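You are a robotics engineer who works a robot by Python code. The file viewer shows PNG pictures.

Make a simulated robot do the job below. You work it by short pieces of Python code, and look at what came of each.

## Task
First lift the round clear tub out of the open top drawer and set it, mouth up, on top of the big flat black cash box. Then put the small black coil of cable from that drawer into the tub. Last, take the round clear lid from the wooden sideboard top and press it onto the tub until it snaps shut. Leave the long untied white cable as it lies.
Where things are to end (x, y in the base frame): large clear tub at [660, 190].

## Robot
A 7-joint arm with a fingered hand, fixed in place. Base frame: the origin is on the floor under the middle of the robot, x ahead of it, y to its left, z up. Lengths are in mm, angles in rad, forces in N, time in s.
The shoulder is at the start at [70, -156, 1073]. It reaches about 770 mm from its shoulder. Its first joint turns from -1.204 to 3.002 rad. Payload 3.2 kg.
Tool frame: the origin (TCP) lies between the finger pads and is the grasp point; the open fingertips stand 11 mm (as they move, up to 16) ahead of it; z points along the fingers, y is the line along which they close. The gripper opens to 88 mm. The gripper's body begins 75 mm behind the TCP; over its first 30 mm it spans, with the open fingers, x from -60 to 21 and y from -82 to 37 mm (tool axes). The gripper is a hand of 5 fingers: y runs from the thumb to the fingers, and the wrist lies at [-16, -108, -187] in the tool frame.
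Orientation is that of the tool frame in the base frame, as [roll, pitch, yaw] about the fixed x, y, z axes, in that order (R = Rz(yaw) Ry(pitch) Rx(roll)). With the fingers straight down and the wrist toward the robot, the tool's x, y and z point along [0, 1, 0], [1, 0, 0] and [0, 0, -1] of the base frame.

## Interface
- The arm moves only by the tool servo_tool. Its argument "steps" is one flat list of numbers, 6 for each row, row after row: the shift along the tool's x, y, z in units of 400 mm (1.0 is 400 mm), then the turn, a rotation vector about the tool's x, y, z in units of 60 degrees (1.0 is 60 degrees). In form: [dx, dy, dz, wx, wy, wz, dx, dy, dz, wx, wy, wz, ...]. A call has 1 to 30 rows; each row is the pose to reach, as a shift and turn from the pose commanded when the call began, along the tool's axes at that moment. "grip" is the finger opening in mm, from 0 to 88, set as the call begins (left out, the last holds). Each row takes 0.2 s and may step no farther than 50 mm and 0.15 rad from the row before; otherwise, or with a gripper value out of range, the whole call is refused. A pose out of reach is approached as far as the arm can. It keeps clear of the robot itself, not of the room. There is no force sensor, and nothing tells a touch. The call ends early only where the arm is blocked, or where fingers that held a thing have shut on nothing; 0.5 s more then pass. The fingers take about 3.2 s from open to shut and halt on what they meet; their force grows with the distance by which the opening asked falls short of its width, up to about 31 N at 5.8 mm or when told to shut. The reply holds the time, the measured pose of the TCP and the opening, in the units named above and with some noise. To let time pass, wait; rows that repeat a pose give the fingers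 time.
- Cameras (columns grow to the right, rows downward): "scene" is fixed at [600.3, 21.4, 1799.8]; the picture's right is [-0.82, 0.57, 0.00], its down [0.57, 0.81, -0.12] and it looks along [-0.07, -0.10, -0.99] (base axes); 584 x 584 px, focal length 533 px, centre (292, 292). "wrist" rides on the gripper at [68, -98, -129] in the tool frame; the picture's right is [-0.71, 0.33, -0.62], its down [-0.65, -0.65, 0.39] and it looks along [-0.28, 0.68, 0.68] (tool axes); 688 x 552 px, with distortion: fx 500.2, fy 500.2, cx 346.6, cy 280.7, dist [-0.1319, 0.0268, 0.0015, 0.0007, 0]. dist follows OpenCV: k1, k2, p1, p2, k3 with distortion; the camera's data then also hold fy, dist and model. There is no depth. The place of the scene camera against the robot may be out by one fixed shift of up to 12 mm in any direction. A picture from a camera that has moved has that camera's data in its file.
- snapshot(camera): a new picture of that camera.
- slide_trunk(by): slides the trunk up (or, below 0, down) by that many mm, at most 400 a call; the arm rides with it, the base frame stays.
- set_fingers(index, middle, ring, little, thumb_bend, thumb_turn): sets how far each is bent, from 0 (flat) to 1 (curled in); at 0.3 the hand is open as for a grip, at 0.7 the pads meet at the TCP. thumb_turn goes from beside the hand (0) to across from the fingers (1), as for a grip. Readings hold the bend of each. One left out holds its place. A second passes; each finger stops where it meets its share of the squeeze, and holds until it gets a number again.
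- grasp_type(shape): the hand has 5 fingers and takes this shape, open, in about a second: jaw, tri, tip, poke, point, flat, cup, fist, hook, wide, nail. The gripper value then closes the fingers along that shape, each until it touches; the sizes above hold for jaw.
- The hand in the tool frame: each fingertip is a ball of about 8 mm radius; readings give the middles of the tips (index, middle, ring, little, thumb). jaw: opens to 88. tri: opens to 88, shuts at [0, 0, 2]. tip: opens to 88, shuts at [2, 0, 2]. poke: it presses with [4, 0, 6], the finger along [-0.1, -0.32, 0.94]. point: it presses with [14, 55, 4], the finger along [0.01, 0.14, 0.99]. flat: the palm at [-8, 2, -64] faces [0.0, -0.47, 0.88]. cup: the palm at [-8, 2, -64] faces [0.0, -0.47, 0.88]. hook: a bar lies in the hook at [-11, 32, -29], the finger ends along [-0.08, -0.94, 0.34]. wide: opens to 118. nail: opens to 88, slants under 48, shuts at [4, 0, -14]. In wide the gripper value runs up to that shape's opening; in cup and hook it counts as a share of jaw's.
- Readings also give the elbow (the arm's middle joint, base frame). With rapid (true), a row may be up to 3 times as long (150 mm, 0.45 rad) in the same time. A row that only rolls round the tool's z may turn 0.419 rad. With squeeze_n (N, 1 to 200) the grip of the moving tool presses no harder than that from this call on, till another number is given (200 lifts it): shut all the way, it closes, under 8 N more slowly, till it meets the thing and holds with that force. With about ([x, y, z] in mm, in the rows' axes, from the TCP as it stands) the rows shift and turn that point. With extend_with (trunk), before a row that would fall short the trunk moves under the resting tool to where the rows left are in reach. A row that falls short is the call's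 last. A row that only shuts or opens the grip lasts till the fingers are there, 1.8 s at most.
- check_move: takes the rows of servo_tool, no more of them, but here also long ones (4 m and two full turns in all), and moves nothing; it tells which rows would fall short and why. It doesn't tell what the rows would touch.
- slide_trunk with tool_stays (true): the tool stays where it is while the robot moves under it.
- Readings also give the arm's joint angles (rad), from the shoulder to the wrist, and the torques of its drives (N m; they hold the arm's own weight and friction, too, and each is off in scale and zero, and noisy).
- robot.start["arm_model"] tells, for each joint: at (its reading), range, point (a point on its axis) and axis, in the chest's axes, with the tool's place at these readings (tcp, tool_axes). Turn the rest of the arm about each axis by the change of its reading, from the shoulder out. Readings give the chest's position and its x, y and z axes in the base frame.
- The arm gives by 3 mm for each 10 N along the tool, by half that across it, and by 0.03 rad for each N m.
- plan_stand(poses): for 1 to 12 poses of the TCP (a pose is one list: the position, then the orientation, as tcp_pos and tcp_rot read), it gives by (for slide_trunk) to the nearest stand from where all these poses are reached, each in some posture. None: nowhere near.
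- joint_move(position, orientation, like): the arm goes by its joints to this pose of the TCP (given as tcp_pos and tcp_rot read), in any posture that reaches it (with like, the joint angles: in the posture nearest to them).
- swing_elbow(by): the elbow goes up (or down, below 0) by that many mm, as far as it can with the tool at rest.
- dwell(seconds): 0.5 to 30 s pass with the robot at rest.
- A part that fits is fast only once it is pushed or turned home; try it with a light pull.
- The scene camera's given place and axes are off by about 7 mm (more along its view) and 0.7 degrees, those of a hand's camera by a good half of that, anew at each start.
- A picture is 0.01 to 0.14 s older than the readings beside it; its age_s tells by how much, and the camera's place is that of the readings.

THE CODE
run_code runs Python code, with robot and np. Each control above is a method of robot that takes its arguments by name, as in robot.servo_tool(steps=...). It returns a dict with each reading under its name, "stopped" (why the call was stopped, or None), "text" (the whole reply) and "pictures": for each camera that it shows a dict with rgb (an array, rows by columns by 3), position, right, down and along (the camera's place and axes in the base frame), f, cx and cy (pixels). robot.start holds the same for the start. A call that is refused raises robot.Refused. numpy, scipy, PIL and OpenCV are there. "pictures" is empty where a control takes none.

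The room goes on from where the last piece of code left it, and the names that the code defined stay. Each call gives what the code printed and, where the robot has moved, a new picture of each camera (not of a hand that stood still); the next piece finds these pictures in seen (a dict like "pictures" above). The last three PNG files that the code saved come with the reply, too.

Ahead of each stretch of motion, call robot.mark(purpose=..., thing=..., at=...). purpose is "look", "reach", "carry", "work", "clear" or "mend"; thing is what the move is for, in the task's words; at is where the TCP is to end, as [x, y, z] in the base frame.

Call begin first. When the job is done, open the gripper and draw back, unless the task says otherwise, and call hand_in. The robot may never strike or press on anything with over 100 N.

Request:
begin()

```text
The code runs in /workdir/runs/start0.
clock: 0.0
tcp_pos: [453.2, -301.6, 1013.0]
tcp_rot: [-3.141, -0.003, 1.57]
opening: 88.0
shape: jaw
bend: [0.3, 0.3, 0.3, 0.3, 0.3, 0.98]
fingertips: [[9.0, 50.1, -1.5], [-10.6, 51.7, 2.6], [-28.1, 51.3, -1.7], [-46.8, 47.1, -20.1], [-0.6, -53.4, 1.5]]
joint angles: [2.833, -0.33, -0.773, 2.023, -1.967, 0.867, 1.836]
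joint torques: [9.24, -2.97, -1.23, -4.37, 0.64, -0.13, -0.06]
elbow: [163.7, -95.3, 1295.9]
trunk travel left (down, up): [-698.0, 142.0]
chest position: [-0.1, -1.8, 1071.8]
chest axes: [[1.0, 0.0, -0.0004], [0.0, 1.0, 0.0011], [0.0004, -0.0011, 1.0]]
at 0 s; pictures: scene, wrist
```

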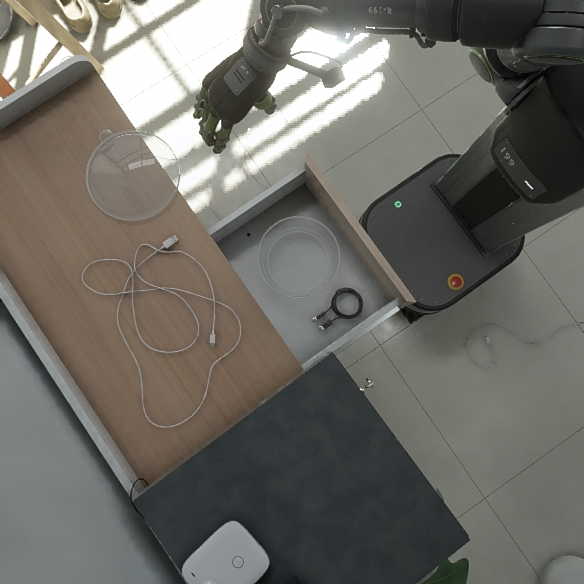

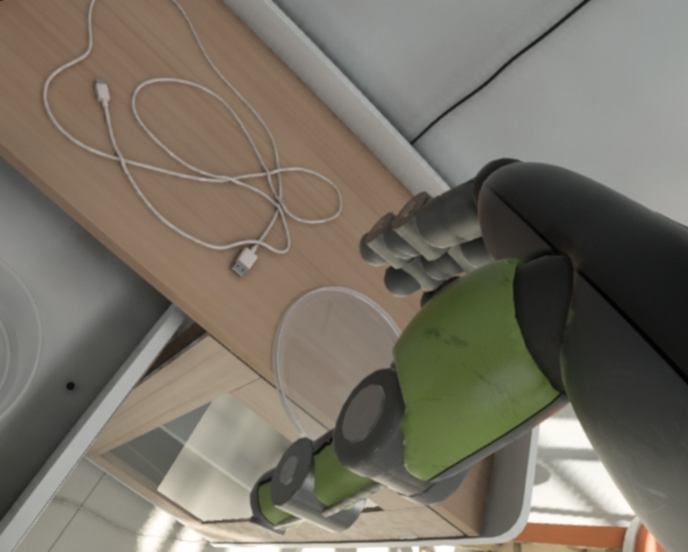

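```python
import cv2, json
from PIL import Image
s=robot.start
print(s.keys())
for k,v in s.items():
    if k not in('pictures',): print(k, v)
for c,p in s['pictures'].items():
    print(c,{k:v for k,v in p.items() if k!='rgb'})
P0=s['pictures']
Image.fromarray(P0['scene']['rgb']).resize((1752,1752),Image.BICUBIC).save('s0.png')
Image.fromarray(P0['wrist']['rgb']).resize((1376,1104),Image.BICUBIC).save('w0.png')
```

```text
dict_keys(['stopped', 'text', 'clock', 'tcp_pos', 'tcp_rot', 'opening', 'shape', 'bend', 'fingertips', 'joint angles', 'joint torques', 'elbow', 'trunk travel left (down, up)', 'chest position', 'chest axes', 'pictures', 'arm_model'])
stopped None
text clock: 0.0
tcp_pos: [453.2, -301.6, 1013.0]
tcp_rot: [-3.141, -0.003, 1.57]
opening: 88.0
shape: jaw
bend: [0.3, 0.3, 0.3, 0.3, 0.3, 0.98]
fingertips: [[9.0, 50.1, -1.5], [-10.6, 51.7, 2.6], [-28.1, 51.3, -1.7], [-46.8, 47.1, -20.1], [-0.6, -53.4, 1.5]]
joint angles: [2.833, -0.33, -0.773, 2.023, -1.967, 0.867, 1.836]
joint torques: [9.24, -2.97, -1.23, -4.37, 0.64, -0.13, -0.06]
elbow: [163.7, -95.3, 1295.9]
trunk travel left (down, up): [-698.0, 142.0]
chest position: [-0.1, -1.8, 1071.8]
chest axes: [[1.0, 0.0, -0.0004], [0.0, 1.0, 0.0011], [0.0004, -0.0011, 1.0]]
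clock 0.0
tcp_pos [453.2, -301.6, 1013.0]
tcp_rot [-3.141, -0.003, 1.57]
opening 88.0
shape jaw
bend [0.3, 0.3, 0.3, 0.3, 0.3, 0.98]
fingertips [[9.0, 50.1, -1.5], [-10.6, 51.7, 2.6], [-28.1, 51.3, -1.7], [-46.8, 47.1, -20.1], [-0.6, -53.4, 1.5]]
joint angles [2.833, -0.33, -0.773, 2.023, -1.967, 0.867, 1.836]
joint torques [9.24, -2.97, -1.23, -4.37, 0.64, -0.13, -0.06]
elbow [163.7, -95.3, 1295.9]
trunk travel left (down, up) [-698.0, 142.0]
chest position [-0.1, -1.8, 1071.8]
chest axes [[1.0, 0.0, -0.0004], [0.0, 1.0, 0.0011], [0.0004, -0.0011, 1.0]]
arm_model {'at': [2.83232, -0.32934, -0.77405, 2.02214, -1.96629, 0.86813, 1.83678], 'range': [[-1.15192, 2.96706], [-0.40143, 2.56563], [-2.56563, 2.56563], [0.03491, 2.51327], [-2.86234, 2.86234], [-2.00713, 2.00713], [-3.00197, 3.00197]], 'point': [[69.5, -88.9, 0.4], [69.5, -154.5, 0.5], [91.0, -130.4, 67.6], [162.1, -92.5, 224.4], [231.8, -163.8, 209.0], [344.8, -315.3, 127.9], [377.9, -315.3, 84.0]], 'axis': [[0.0, -1.0, 0.0011], [0.9527, -0.0003, -0.3039], [0.2876, 0.3244, 0.9012], [0.5957, 0.6762, -0.4335], [0.5495, -0.7367, -0.3942], [0.7702, 0.2636, 0.5808], [0.6023, -0.0009, -0.7983]], 'slides': [False, False, False, False, False, False, False], 'tcp': [452.6, -299.3, -58.8], 'tool_axes': [[-0.0001, 1.0, -0.0012], [1.0, 0.0001, 0.0006], [0.0006, -0.0012, -1.0]]}
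scene {'position': array([ 600.3,   21.4, 1799.8]), 'right': array([-0.8205,  0.5716,  0.    ]), 'down': array([ 0.5674,  0.8145, -0.1212]), 'along': array([-0.0693, -0.0994, -0.9926]), 'f': 532.6, 'cx': 292.0, 'cy': 292.0, 'age_s': 0.083}
wrist {'position': array([ 355.2, -233. , 1141.4]), 'right': array([ 0.3328, -0.7083,  0.6226]), 'down': array([-0.6531, -0.6494, -0.3896]), 'along': array([ 0.6802, -0.277 , -0.6787]), 'f': 500.2, 'cx': 346.6, 'cy': 280.7, 'fy': 500.2, 'dist': array([-0.1319,  0.0268,  0.0015,  0.0007,  0.    ]), 'model': 'radial', 'age_s': 0.025}
at 0 s; pictures: s0.png, w0.png
```

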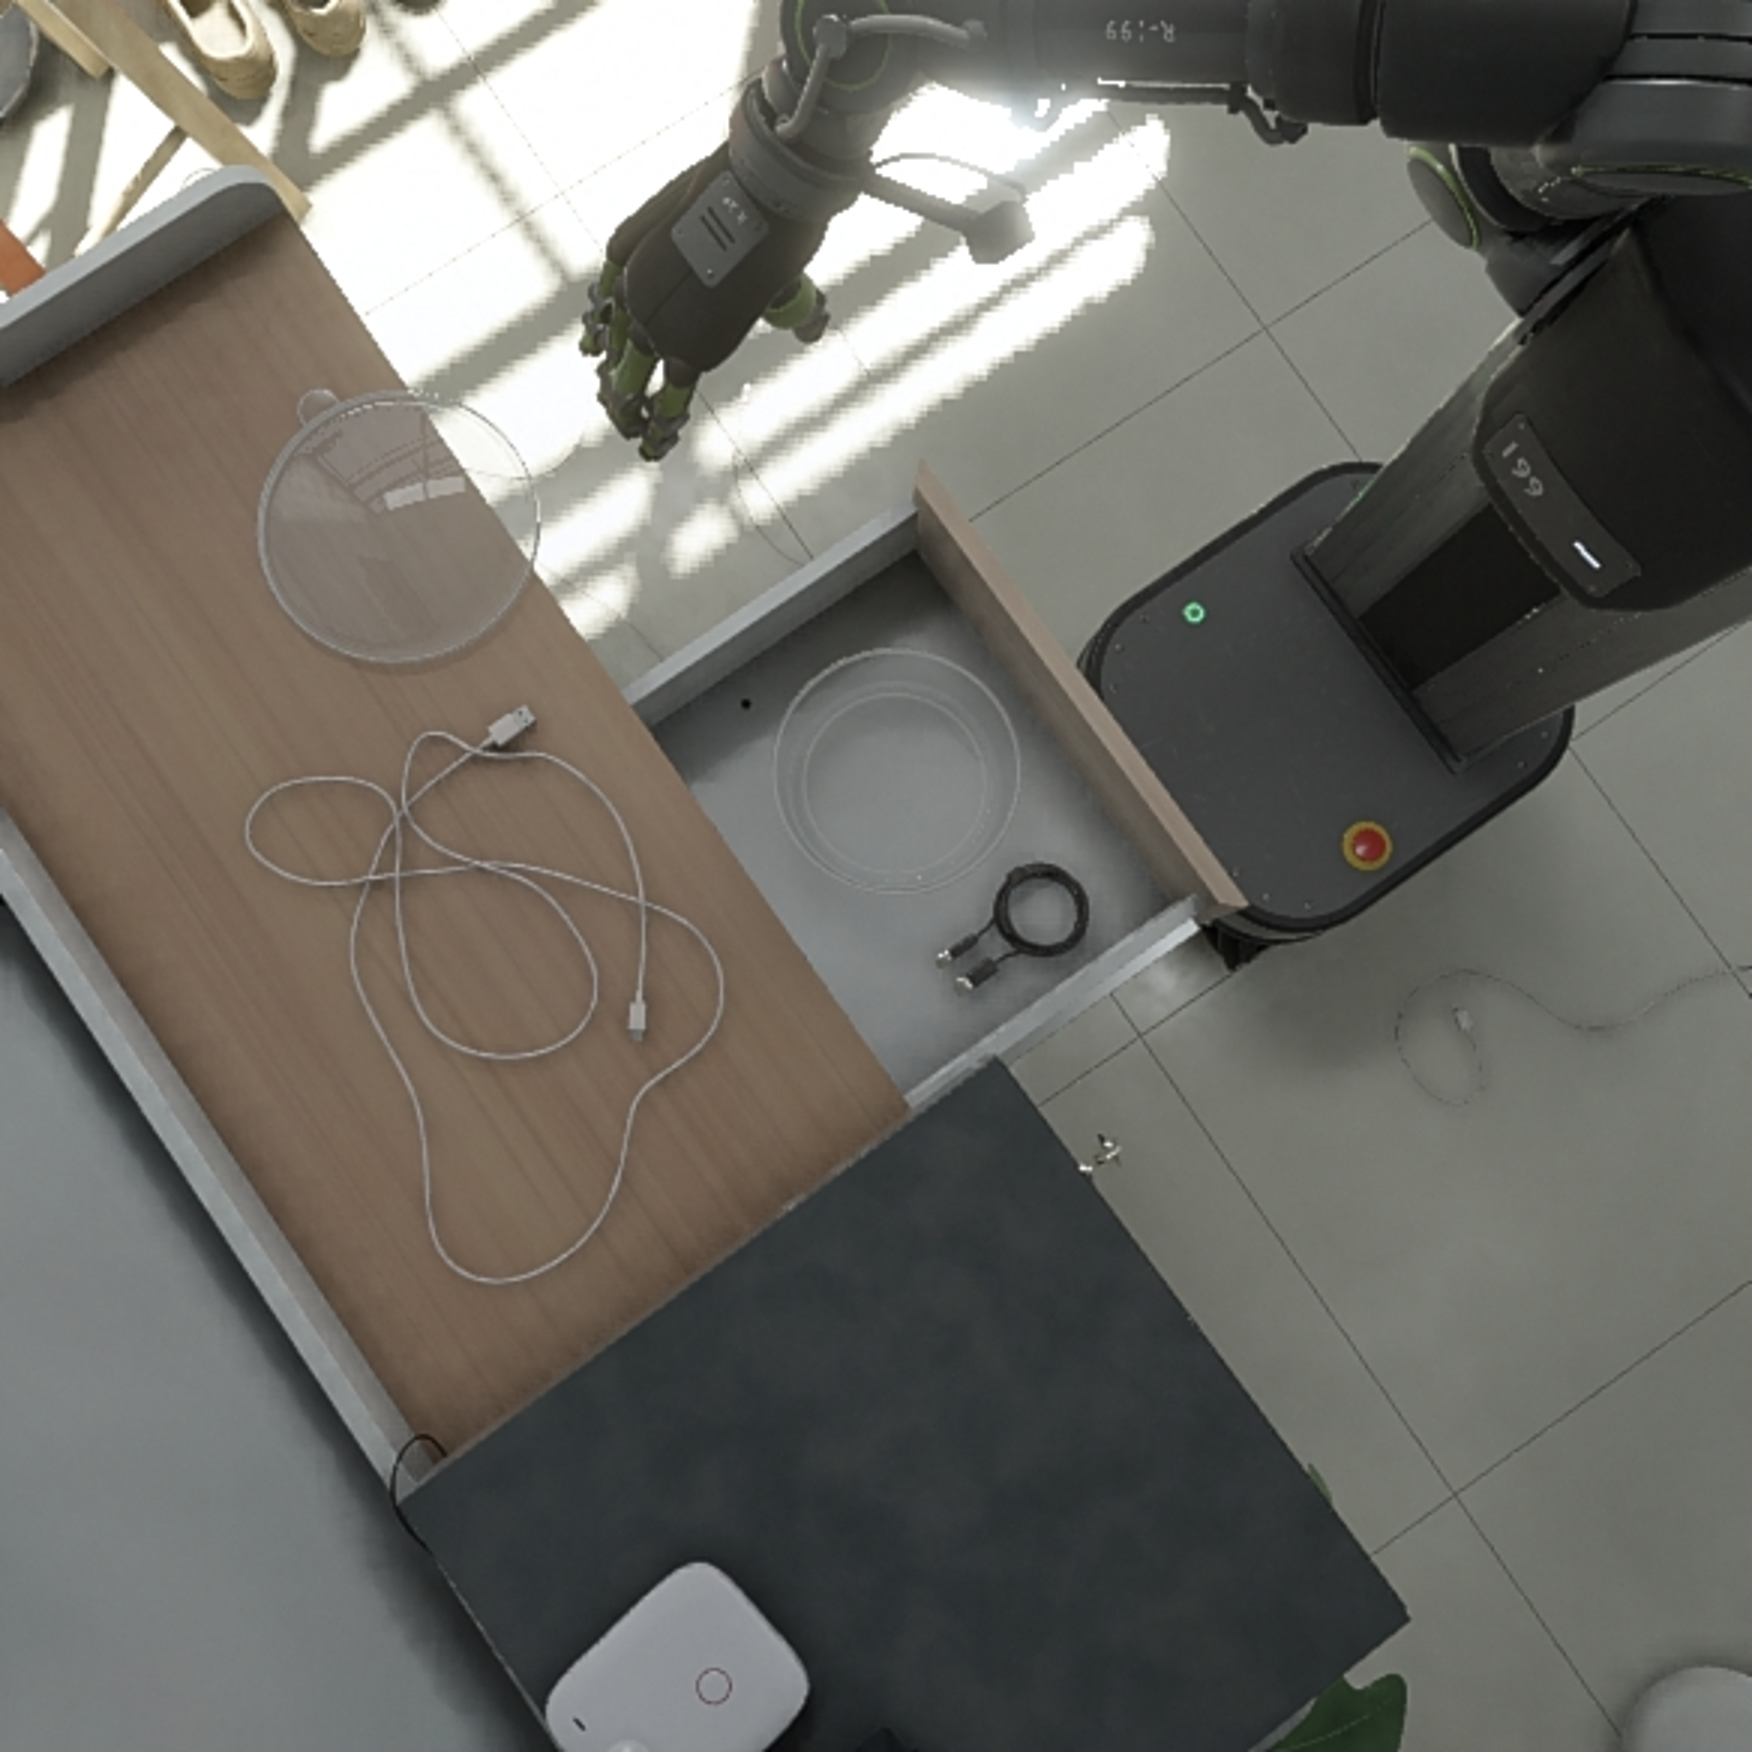

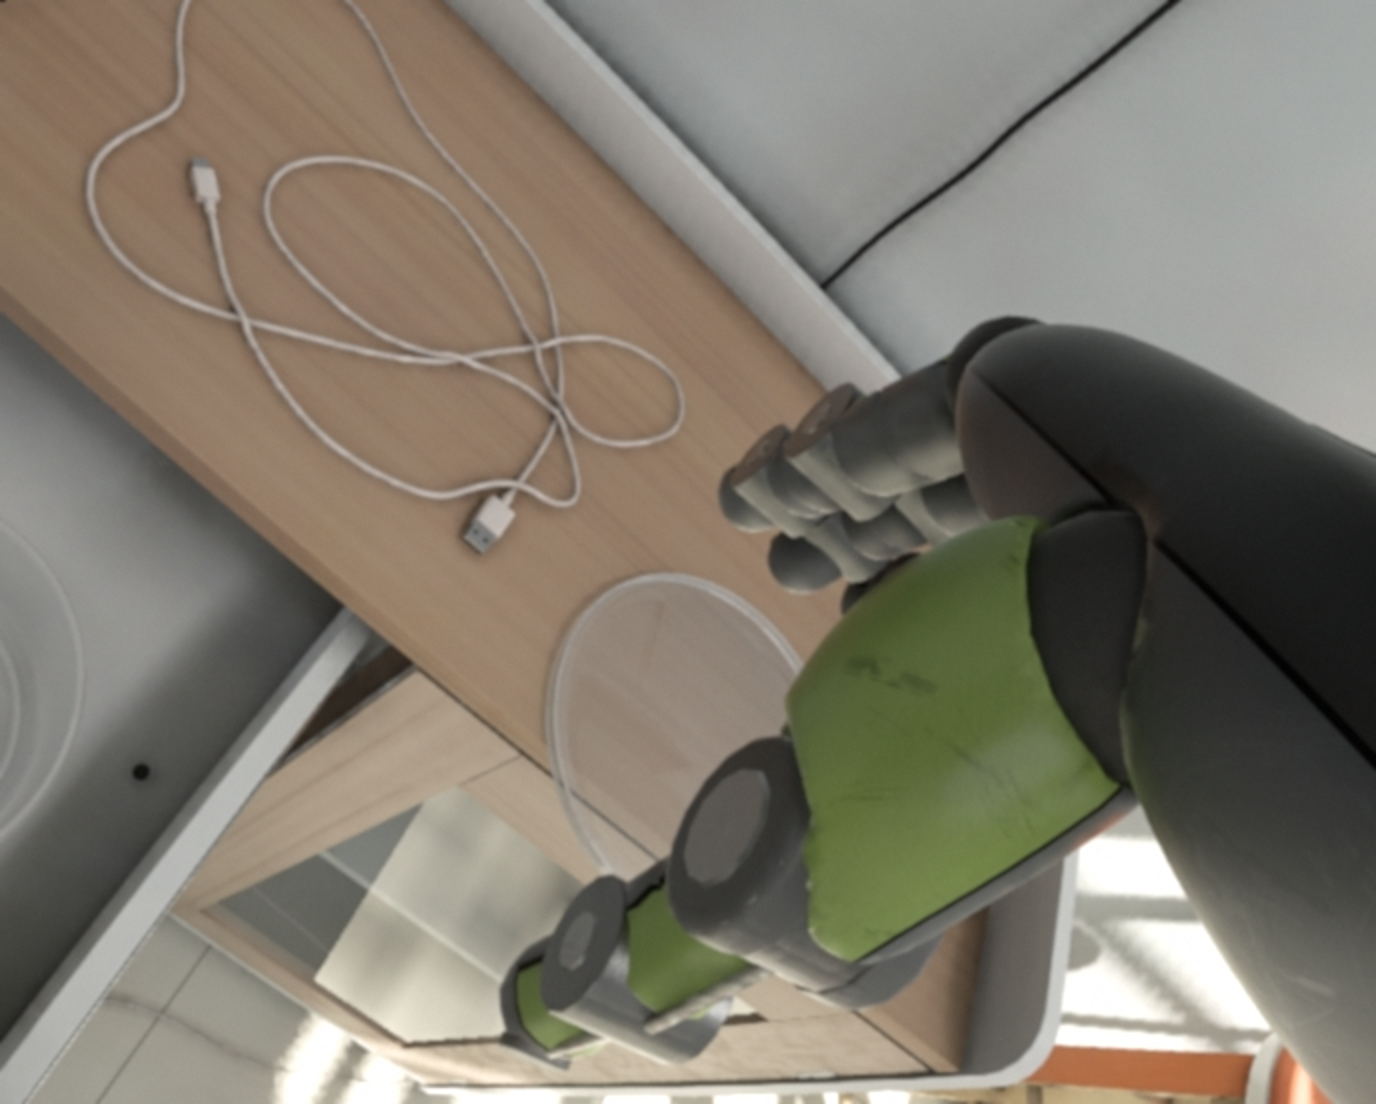

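```python
from scipy.spatial.transform import Rotation as Rot
from scipy.optimize import least_squares
def camR(p):
    M=np.array([p['right'],p['down'],p['along']],float).T
    U,_,Vt=np.linalg.svd(M); return U@Vt
def ray(p,u,v):
    if 'dist' in p and p['dist'] is not None:
        K=np.array([[p['f'],0,p['cx']],[0,p.get('fy',p['f']),p['cy']],[0,0,1]])
        x=cv2.undistortPointsIter(np.array([[[u,v]]],float),K,np.array(p['dist'],float),None,None,(3,50,1e-9))[0,0]
    else: x=np.array([(u-p['cx'])/p['f'],(v-p['cy'])/p['f']])
    d=camR(p)@np.array([x[0],x[1],1.]); return np.array(p['position'],float),d/np.linalg.norm(d)
def proj(p,X):
    X=np.atleast_2d(np.array(X,float)); c=(X-p['position'])@camR(p)
    x=c[:,0]/c[:,2]; y=c[:,1]/c[:,2]
    if 'dist' in p and p['dist'] is not None:
        k1,k2,p1,p2,k3=p['dist']; r2=x*x+y*y; g=1+k1*r2+k2*r2**2+k3*r2**3
        x,y=x*g+2*p1*x*y+p2*(r2+2*x*x), y*g+p1*(r2+2*y*y)+2*p2*x*y
    return np.stack([p['cx']+p['f']*x,p['cy']+p.get('fy',p['f'])*y],1)
def onz(p,u,v,z):
    o,d=ray(p,u,v); return o+d*(z-o[2])/d[2]
def tri(obs):
    A=np.zeros((3,3));b=np.zeros(3);R=[]
    for p,u,v in obs:
        o,d=ray(p,u,v);M=np.eye(3)-np.outer(d,d);A+=M;b+=M@o;R.append((o,M))
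    X=np.linalg.solve(A,b); return X,[np.linalg.norm(M@(X-o)) for o,M in R]
np.set_printoptions(precision=1,suppress=True)
S0=P0['scene'];W0=P0['wrist']
def s3(u,v): return ((u+.5)/3-.5,(v+.5)/3-.5)
def w2(u,v): return ((u+.5)/2-.5,(v+.5)/2-.5)
pairs={'usbA':((508,729),(495,515)),'usbC':((637,1016),(205,183)),'x1':((643,904),(243,320)),'x2':((482,865),(457,358)),'x3':((485,750),(516,486)),'x4':((398,877),(538,347)),'x5':((371,880),(558,342)),'dot':((746,704),(141,772)),'corner':((621,692),(370,628))}
for k,(a,b) in pairs.items():
    print(k,*tri([(S0,*s3(*a)),(W0,*w2(*b))]))
def crop(p,box,sc,name,gain=None):
    im=p['rgb'] if isinstance(p,dict) else p
    x0,y0,x1,y1=box; c=im[y0:y1,x0:x1].astype(np.float32)
    if gain:
        lo,hi=np.percentile(c,[gain,100-gain]); c=(c-lo)/(hi-lo)*255
    c=cv2.resize(c,None,fx=sc,fy=sc,interpolation=cv2.INTER_CUBIC)
    c=np.clip(c,0,255).astype(np.uint8)
    Image.fromarray(c).save(name); return c
ims=[robot.snapshot(camera='scene')['pictures']['scene']['rgb'].astype(np.float32) for i in range(6)]
SA=np.mean(ims,0)
crop(SA,(200,140,430,390),6,'a.png',0.5)
crop(SA,(70,110,200,240),9,'b.png')
```

```text
usbA [ 669.4 -292.6  764.4] [np.float64(9.5627702208394), np.float64(9.562770220839331)]
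usbC [700.7 -87.4 770.4] [np.float64(10.206641772690324), np.float64(10.206641772690414)]
x1 [ 658.5 -146.6  764.8] [np.float64(9.339920900443985), np.float64(9.339920900443893)]
x2 [ 732.3 -227.5  763.5] [np.float64(9.224216402482101), np.float64(9.22421640248217)]
x3 [ 689.8 -290.5  766.4] [np.float64(7.94121485795796), np.float64(7.941214857957887)]
x4 [ 782.9 -254.   760.9] [np.float64(7.981098752676932), np.float64(7.981098752676837)]
x5 [ 798.4 -261.5  760.7] [np.float64(8.912226208182018), np.float64(8.91222620818197)]
dot [ 518.2 -247.5  631. ] [np.float64(12.458146751860083), np.float64(12.458146751860077)]
corner [ 593.9 -280.1  736.5] [np.float64(8.551803339943291), np.float64(8.551803339943277)]
at 0 s; pictures: a.png, b.png
```

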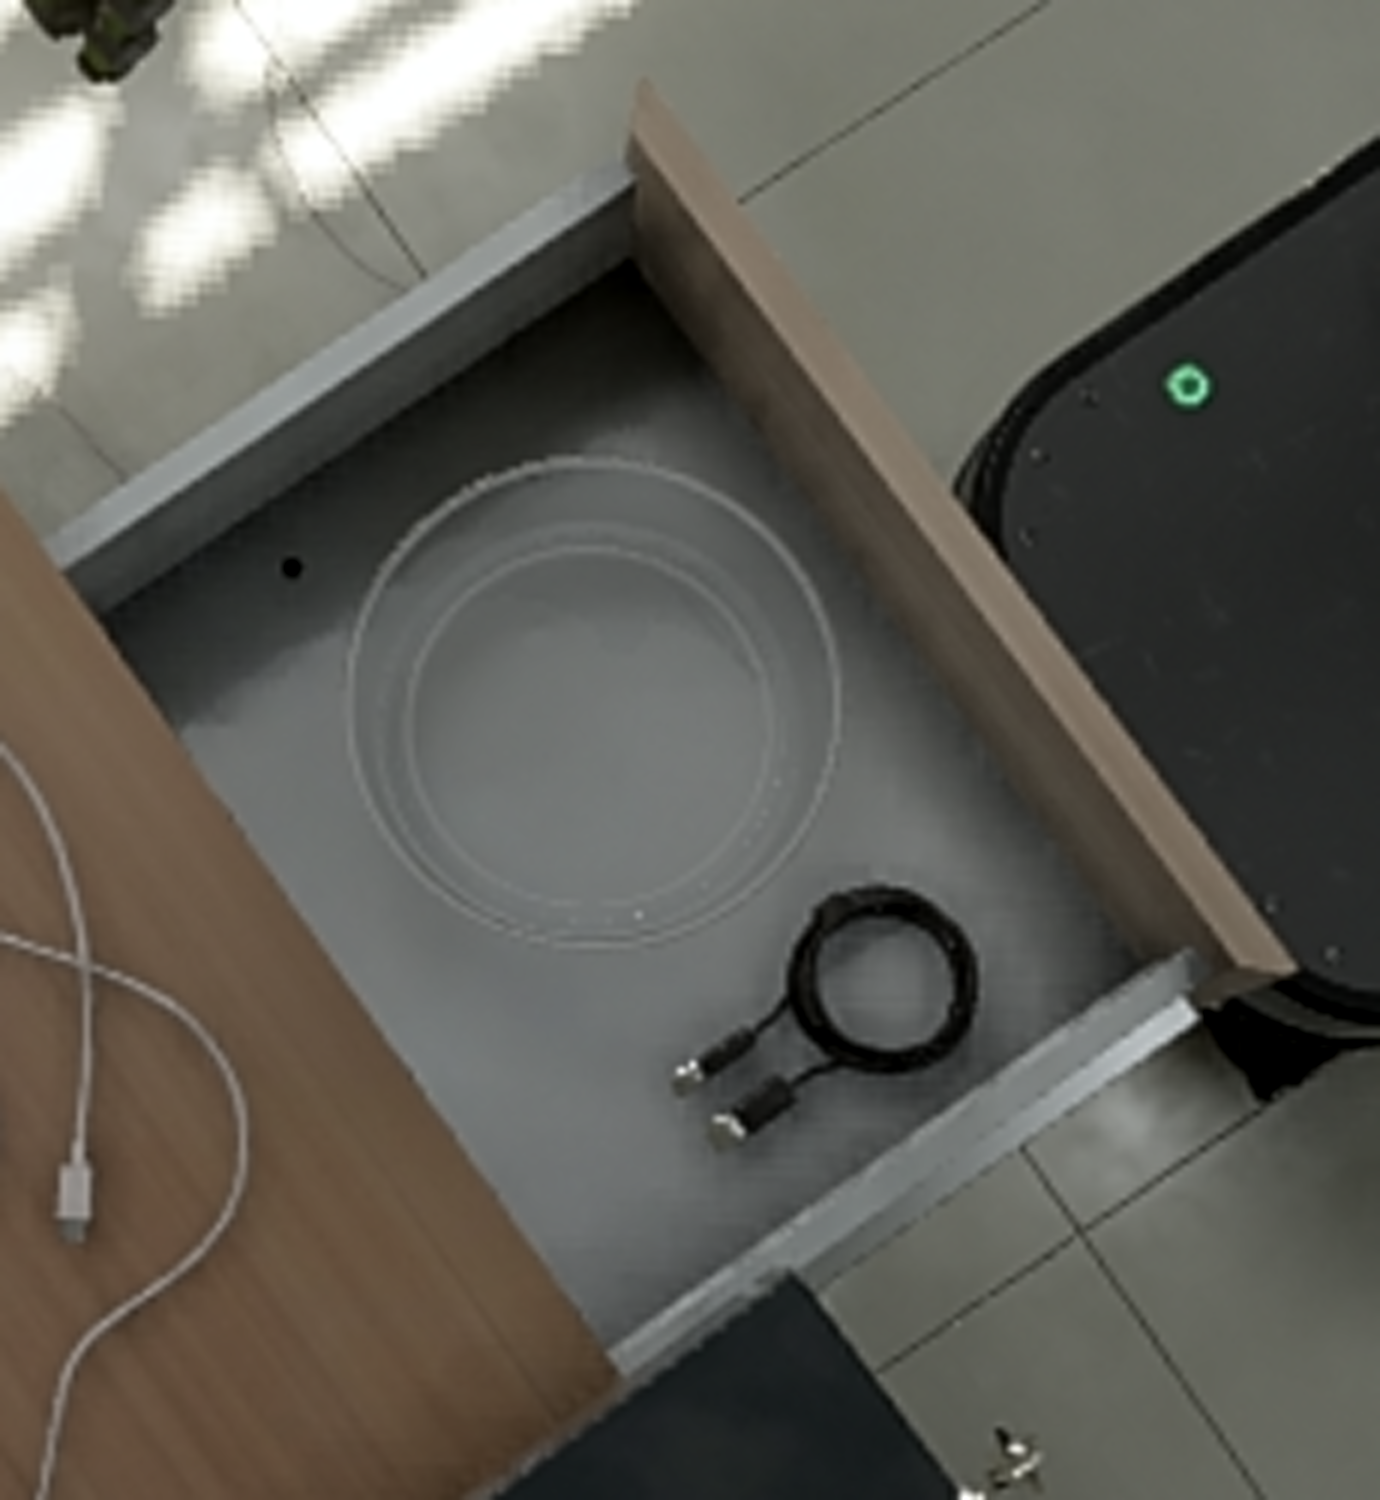

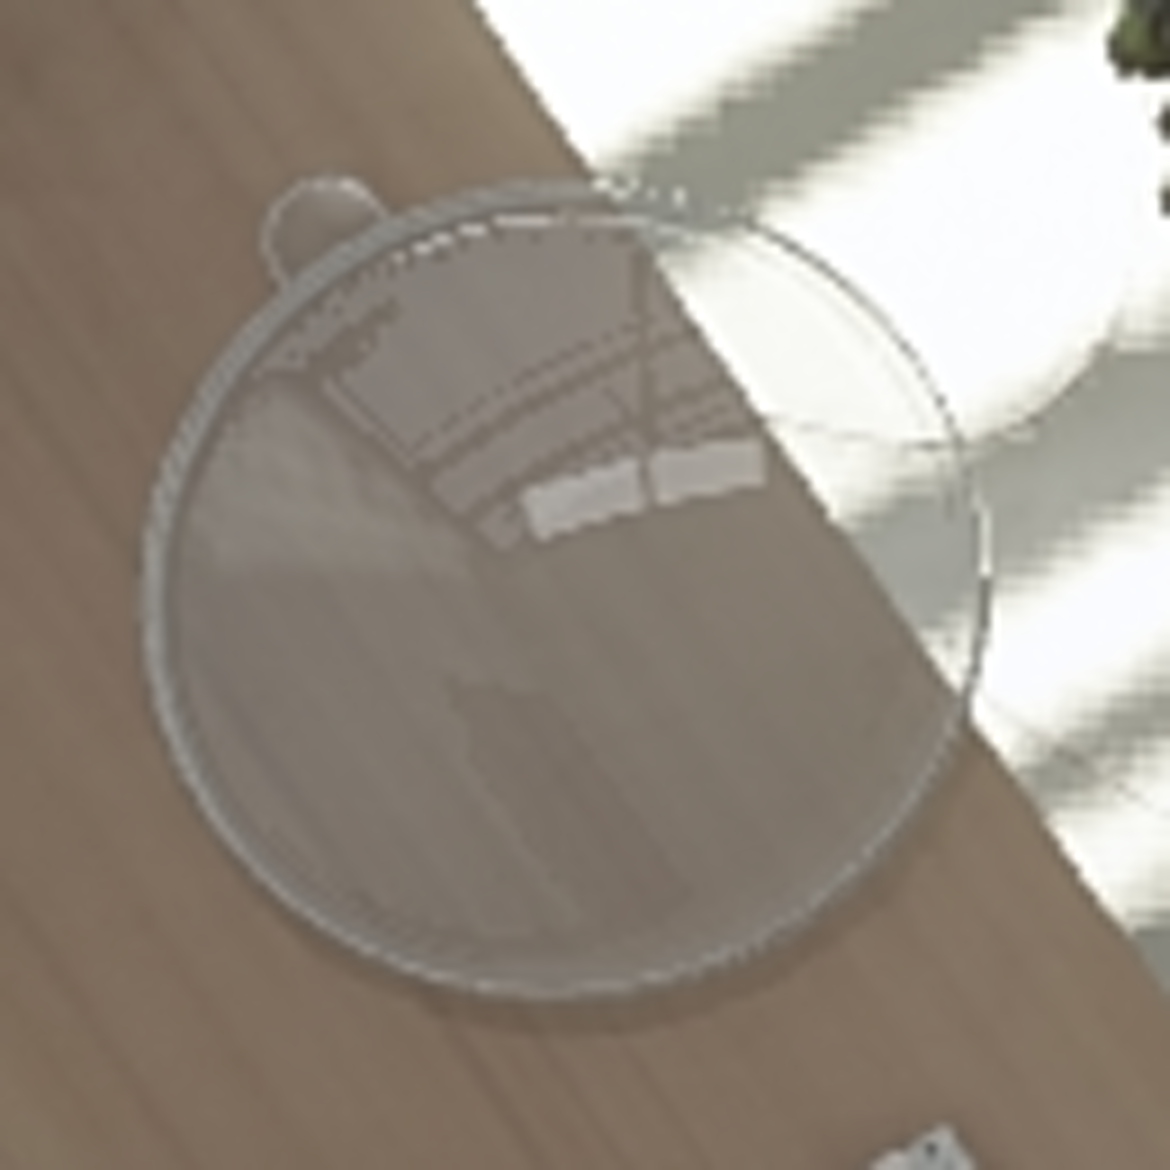

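```python
def pose(r): return np.array(r['tcp_pos'],float),Rot.from_euler('xyz',r['tcp_rot']).as_matrix()
def cp(box,sc): return lambda u,v:(box[0]+(u+.5)/sc-.5,box[1]+(v+.5)/sc-.5)
a=cp((200,140),6); b=cp((70,110),9)
for n,uv,z in [('rimL',a(350,700),700),('rimR',a(838,700),700),('rimT',a(594,458),700),('rimB',a(594,946),700),('botL',a(410,725),635),('botR',a(773,725),635),('botT',a(590,547),635),('botB',a(590,906),635),
 ('coil',a(883,980),640),('coilL',a(788,980),640),('coilR',a(978,980),640),('plug1',a(675,1085),640),('plug2',a(712,1140),640),
 ('front1',a(645,80),750),('front2',a(1295,970),750),('front3',a(1250,965),750),('sideR',a(635,178),700),('sideR2',a(65,570),700),('floorc',a(633,258),635),('sideL',a(1180,950),700),('sideL2',a(605,1355),700),
 ('edge1',a(0,485),762),('edge2',a(622,1380),762),('lidL',b(142,600),770),('lidR',b(992,580),770),('lidT',b(560,178),770),('lidB',b(560,998),770),('tab',b(295,185),765),('e',b(590,175),762),('e2',b(970,715),762),
 ('box1',s3(997,1055),860),('box2',s3(1410,1618),860),('box3',s3(398,1503),860),('white',s3(700,1565),890),('white2',s3(808,1685),890)]:
    print(n,onz(S0,*uv,z))
p,R=pose(s)
tips=p+np.array(s['fingertips'])@R.T
def draw(p,box,sc,name,pts=None,lines=None,img=None,gain=None):
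    c=crop(p if img is None else img,box,sc,name,gain).copy()
    f=lambda X:((proj(p,X)-np.array(box[:2])+.5)*sc-.5)
    if pts is not None:
        for q in f(pts): cv2.drawMarker(c,(int(round(q[0])),int(round(q[1]))),(255,0,0),cv2.MARKER_CROSS,12,1)
    for i,L in enumerate(lines or []):
        for q in f(L):
            if np.all(np.abs(q)<1e4): cv2.circle(c,(int(round(q[0])),int(round(q[1]))),1,[(255,0,0),(0,255,0),(0,120,255),(255,255,0),(255,0,255)][i%5],-1)
    Image.fromarray(c).save(name)
draw(S0,(170,20,360,170),8,'a.png',tips,img=SA)
WA=np.mean([robot.snapshot(camera='wrist')['pictures']['wrist']['rgb'].astype(np.float32) for i in range(6)],0)
draw(W0,(0,0,688,552),2,'b.png',tips,img=WA)
```

```text
rimL [ 539.  -191.6  700. ]
rimR [399.  -94.1 700. ]
rimT [ 419.3 -213.9  700. ]
rimB [518.6 -71.9 700. ]
botL [ 522.5 -183.8  635. ]
botR [ 412.3 -107.   635. ]
botT [ 429.3 -200.9  635. ]
botB [506.5 -90.4 635. ]
coil [434.8  -6.5 640. ]
coilL [463.2 -26.3 640. ]
coilR [406.4  13.3 640. ]
plug1 [519.1 -18.5 640. ]
plug2 [519.6   5.4 640. ]
front1 [ 337.4 -301.9  750. ]
front2 [336.9  71.2 750. ]
front3 [348.1  61.4 750. ]
sideR [ 348.7 -289.5  700. ]
sideR2 [ 594.9 -287.1  700. ]
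floorc [ 352.3 -282.8  635. ]
sideL [352.9  45.2 700. ]
sideL2 [595.9  45.2 700. ]
edge1 [ 596.9 -306.1  762. ]
edge2 [596.2  53.5 762. ]
lidL [ 734.3 -509.6  770. ]
lidR [ 576.7 -405.5  770. ]
lidT [ 604.9 -539.1  770. ]
lidB [ 707.2 -380.3  770. ]
tab [ 654.9 -574.7  765. ]
e [ 599.  -540.2  762. ]
e2 [ 597.8 -385.5  762. ]
box1 [537.1  53.4 860. ]
box2 [528.7 441.6 860. ]
box3 [960.8  65.1 860. ]
white [831.9 185.1 890. ]
white2 [818.8 269.8 890. ]
at 0 s; pictures: a.png, b.png
```

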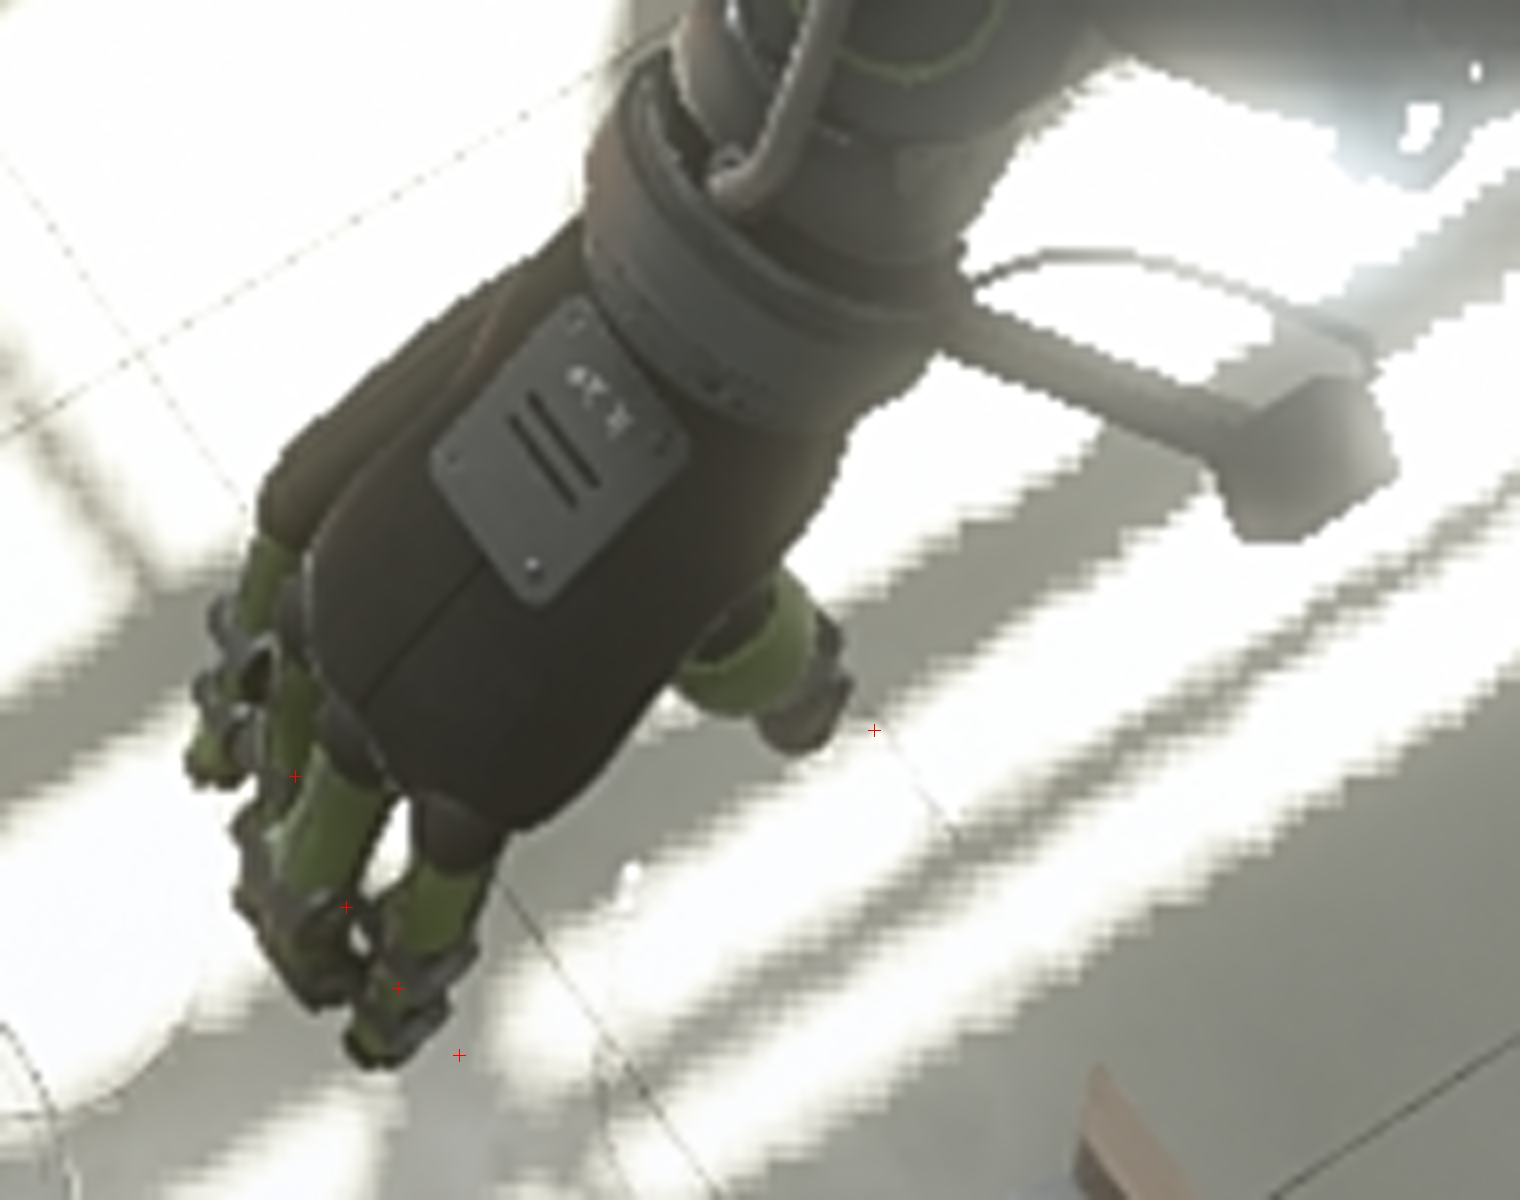

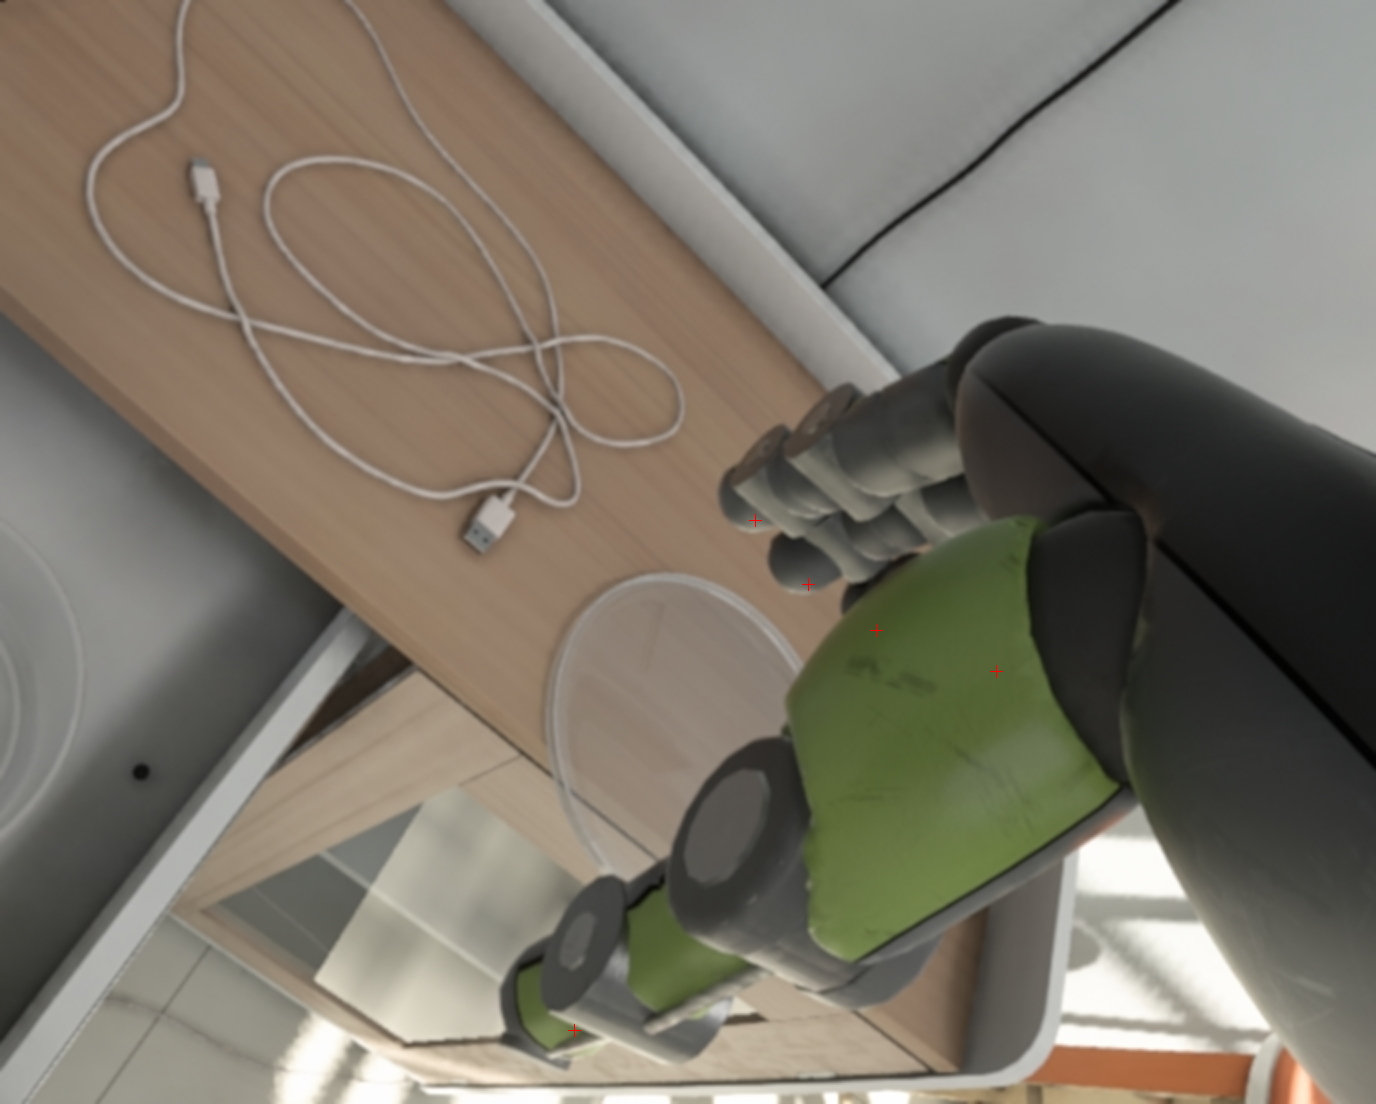

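```python
# nominal wrist mount
rs=[robot.snapshot(camera='wrist') for i in range(12)]
ms=[];Rs=[]
for r in rs:
    p,R=pose(r);w=r['pictures']['wrist']; ms.append(R.T@(w['position']-p)); Rs.append(R.T@camR(w))
print(np.array(ms)[:4], np.std([r['tcp_pos'] for r in rs],0), np.std([r['pictures']['wrist']['position'] for r in rs],0))
print([r['tcp_rot'] for r in rs[:5]]); print([list(r['pictures']['wrist']['along']) for r in rs[:3]])
MT=np.mean(ms,0); MR=Rot.from_matrix(Rs).mean().as_matrix(); print(MT); print(np.round(MR*1000))
V={}
def grab(name,n=6):
    rs=[robot.snapshot(camera='wrist') for i in range(n)]; ss=[robot.snapshot(camera='scene') for i in range(n)]
    al=rs+ss
    V[name]=dict(p=np.mean([r['tcp_pos'] for r in al],0),R=Rot.from_matrix([pose(r)[1] for r in al]).mean().as_matrix(),
      w=np.mean([r['pictures']['wrist']['rgb'].astype(np.float32) for r in rs],0),s=np.mean([r['pictures']['scene']['rgb'].astype(np.float32) for r in ss],0),
      tips=np.mean([r['fingertips'] for r in al],0),q=np.mean([r['joint angles'] for r in al],0),tau=np.mean([r['joint torques'] for r in al],0),r=al[-1])
    return V[name]
grab('v0')
CAL=np.zeros(12)
def scam(c=None):
    c=CAL if c is None else c
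    R=Rot.from_rotvec(c[3:6]).as_matrix()@camR(S0)
    return dict(position=S0['position']+c[:3],right=R[:,0],down=R[:,1],along=R[:,2],f=S0['f'],cx=S0['cx'],cy=S0['cy'])
def wcam(v,c=None):
    c=CAL if c is None else c
    v=V[v] if isinstance(v,str) else v
    R=v['R']@Rot.from_rotvec(c[9:12]).as_matrix()@MR
    return dict(position=v['p']+v['R']@(MT+c[6:9]),right=R[:,0],down=R[:,1],along=R[:,2],f=W0['f'],fy=W0['fy'],cx=W0['cx'],cy=W0['cy'],dist=W0['dist'])
AM=s['arm_model']
def fk(q,chest=None):
    chest=np.array(s['chest position']) if chest is None else np.array(chest)
    R=np.eye(3);t=np.zeros(3);pts=[];axs=[]
    for i in range(7):
        P=np.array(AM['point'][i]);a=np.array(AM['axis'][i]);a=a/np.linalg.norm(a)
        pts.append(R@P+t);axs.append(R@a)
        Ri=Rot.from_rotvec(a*(q[i]-AM['at'][i])).as_matrix()
        t=R@(P-Ri@P)+t;R=R@Ri
    C=np.array(s['chest axes']).T
    return chest+C@(R@np.array(AM['tcp'])+t),C@R@np.array(AM['tool_axes']).T,chest+np.array(pts)@C.T,np.array(axs)@C.T
print(fk(s['joint angles'])[:3])
def Rdown(phi,lean=0,side=0):
    # tool y heading phi (deg); lean>0 tips the fingers forward (toward heading)
    R0=np.array([[0,1,0],[1,0,0],[0,0,-1.]]).T
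    return Rot.from_euler('z',phi,degrees=True).as_matrix()@Rot.from_euler('y',-lean,degrees=True).as_matrix()@Rot.from_euler('x',side,degrees=True).as_matrix()@R0
def P6(p,R): return [float(x) for x in p]+[float(x) for x in Rot.from_matrix(R).as_euler('xyz')]
def Rhor(phi,pitch=0,thumb_up=True):
    z=np.array([1,0,0.]);y=np.array([0,0,-1. if thumb_up else 1.]);R0=np.array([np.cross(y,z),y,z]).T
    return Rot.from_euler('z',phi,degrees=True).as_matrix()@Rot.from_euler('y',pitch,degrees=True).as_matrix()@R0
for n,ps in dict(tub=[P6([450,-230,680],Rdown(70)),P6([586,147,900],Rdown(30))],lidA=[P6([585,-465,768],Rhor(0)),P6([580,145,930],Rhor(30))],lidB=[P6([585,-465,768],Rhor(0,0,False)),P6([580,145,930],Rhor(30,0,False))]).items():
    print(n,robot.plan_stand(poses=ps)['text'][:300])
```

```text
Traceback (most recent call last):
  File "code4", line 6, in <module>
    p,R=pose(r);w=r['pictures']['wrist']; ms.append(R.T@(w['position']-p)); Rs.append(R.T@camR(w))
        ~~~~^^^
  File "code3", line 2, in pose
    def pose(r): return np.array(r['tcp_pos'],float),Rot.from_euler('xyz',r['tcp_rot']).as_matrix()
                                 ~^^^^^^^^^^^
KeyError: 'tcp_pos'
at 0 s; pictures: none, as the robot has not moved
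```

```python
print(rs[0].keys(), rs[0]['text'])
for r in rs[:5]:
    w=r['pictures']['wrist'];print(list(w['position']),list(w['along']),w['age_s'])
print([x for x in dir(robot) if not x.startswith('_')])
```

```text
dict_keys(['stopped', 'text', 'taken', 'pictures']) taken
[np.float64(355.2), np.float64(-233.0), np.float64(1141.4)] [np.float64(0.6802), np.float64(-0.277), np.float64(-0.6787)] 0.025
[np.float64(355.2), np.float64(-233.0), np.float64(1141.4)] [np.float64(0.6802), np.float64(-0.277), np.float64(-0.6787)] 0.025
[np.float64(355.2), np.float64(-233.0), np.float64(1141.4)] [np.float64(0.6802), np.float64(-0.277), np.float64(-0.6787)] 0.025
[np.float64(355.2), np.float64(-233.0), np.float64(1141.4)] [np.float64(0.6802), np.float64(-0.277), np.float64(-0.6787)] 0.025
[np.float64(355.2), np.float64(-233.0), np.float64(1141.4)] [np.float64(0.6802), np.float64(-0.277), np.float64(-0.6787)] 0.025
['Refused', 'start']
at 0 s; pictures: none, as the robot has not moved
```

```python
print(np.abs(rs[0]['pictures']['wrist']['rgb'].astype(int)-rs[1]['pictures']['wrist']['rgb']).mean())
p,R=pose(s); MT=R.T@(W0['position']-p); MR=R.T@camR(W0); print(MT,np.round(MR*1000))
V={}
def grab(name,r,n=4):
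    rs=[robot.snapshot(camera='wrist')['pictures']['wrist'] for i in range(n)]; ss=[robot.snapshot(camera='scene')['pictures']['scene'] for i in range(n)]
    w=rs[-1]; Rc=camR(w)@MR.T; pc=w['position']-Rc@MT
    V[name]=dict(p=pc,R=Rc,pr=pose(r)[0],Rr=pose(r)[1],w=np.mean([x['rgb'].astype(np.float32) for x in rs],0),s=np.mean([x['rgb'].astype(np.float32) for x in ss],0),
      tips=np.array(r['fingertips']),q=np.array(r['joint angles']),tau=np.array(r['joint torques']),r=r)
    return V[name]
grab('v0',s)
CAL=np.zeros(12)
def scam(c=None):
    c=CAL if c is None else c
    R=Rot.from_rotvec(c[3:6]).as_matrix()@camR(S0)
    return dict(position=S0['position']+c[:3],right=R[:,0],down=R[:,1],along=R[:,2],f=S0['f'],cx=S0['cx'],cy=S0['cy'])
def wcam(v,c=None):
    c=CAL if c is None else c
    v=V[v] if isinstance(v,str) else v
    R=v['R']@Rot.from_rotvec(c[9:12]).as_matrix()@MR
    return dict(position=v['p']+v['R']@(MT+c[6:9]),right=R[:,0],down=R[:,1],along=R[:,2],f=W0['f'],fy=W0['fy'],cx=W0['cx'],cy=W0['cy'],dist=W0['dist'])
AM=s['arm_model']
def fk(q,chest=None):
    chest=np.array(s['chest position']) if chest is None else np.array(chest)
    R=np.eye(3);t=np.zeros(3);pts=[];axs=[]
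    for i in range(7):
        P=np.array(AM['point'][i]);a=np.array(AM['axis'][i]);a=a/np.linalg.norm(a)
        pts.append(R@P+t);axs.append(R@a)
        Ri=Rot.from_rotvec(a*(q[i]-AM['at'][i])).as_matrix()
        t=R@(P-Ri@P)+t;R=R@Ri
    C=np.array(s['chest axes']).T
    return chest+C@(R@np.array(AM['tcp'])+t),C@R@np.array(AM['tool_axes']).T,chest+np.array(pts)@C.T,np.array(axs)@C.T
print(fk(s['joint angles'])[:3])
def Rdown(phi,lean=0,side=0):
    R0=np.array([[0,1,0],[1,0,0],[0,0,-1.]]).T
    return Rot.from_euler('z',phi,degrees=True).as_matrix()@Rot.from_euler('y',-lean,degrees=True).as_matrix()@Rot.from_euler('x',side,degrees=True).as_matrix()@R0
def P6(p,R): return [float(x) for x in p]+[float(x) for x in Rot.from_matrix(R).as_euler('xyz')]
def Rhor(phi,pitch=0,thumb_up=True):
    z=np.array([1,0,0.]);y=np.array([0,0,-1. if thumb_up else 1.]);R0=np.array([np.cross(y,z),y,z]).T
    return Rot.from_euler('z',phi,degrees=True).as_matrix()@Rot.from_euler('y',pitch,degrees=True).as_matrix()@R0
for n,ps in dict(tub=[P6([450,-230,680],Rdown(70)),P6([586,147,900],Rdown(30))],lidA=[P6([585,-465,768],Rhor(0)),P6([580,145,930],Rhor(30))],lidB=[P6([585,-465,768],Rhor(0,0,False)),P6([580,145,930],Rhor(30,0,False))]).items():
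    print(n,robot.plan_stand(poses=ps))
```

```text
4.71047319121447
[  68.9  -98.1 -128.1] [[-706. -651. -278.]
 [ 333. -652.  681.]
 [-625.  388.  677.]]
(array([ 452.4, -300.9, 1012.3]), array([[-0.,  1., -0.],
       [ 1.,  0., -0.],
       [-0., -0., -1.]]), array([[  69.4,  -90.7, 1072.1],
       [  69.4, -156.3, 1072.1],
       [  90.9, -132.2, 1139.2],
       [ 161.9,  -94.4, 1296. ],
       [ 231.7, -165.6, 1280.5],
       [ 344.8, -316.9, 1199.1],
       [ 377.8, -316.9, 1155.2]]))
tub {'stopped': None, 'text': 'by: 0.0', 'by': 0.0, 'pictures': {}}
lidA {'stopped': None, 'text': 'by: -200.0', 'by': -200.0, 'pictures': {}}
lidB {'stopped': None, 'text': 'by: -400.0', 'by': -400.0, 'pictures': {}}
at 0 s; pictures: scene, wrist
```

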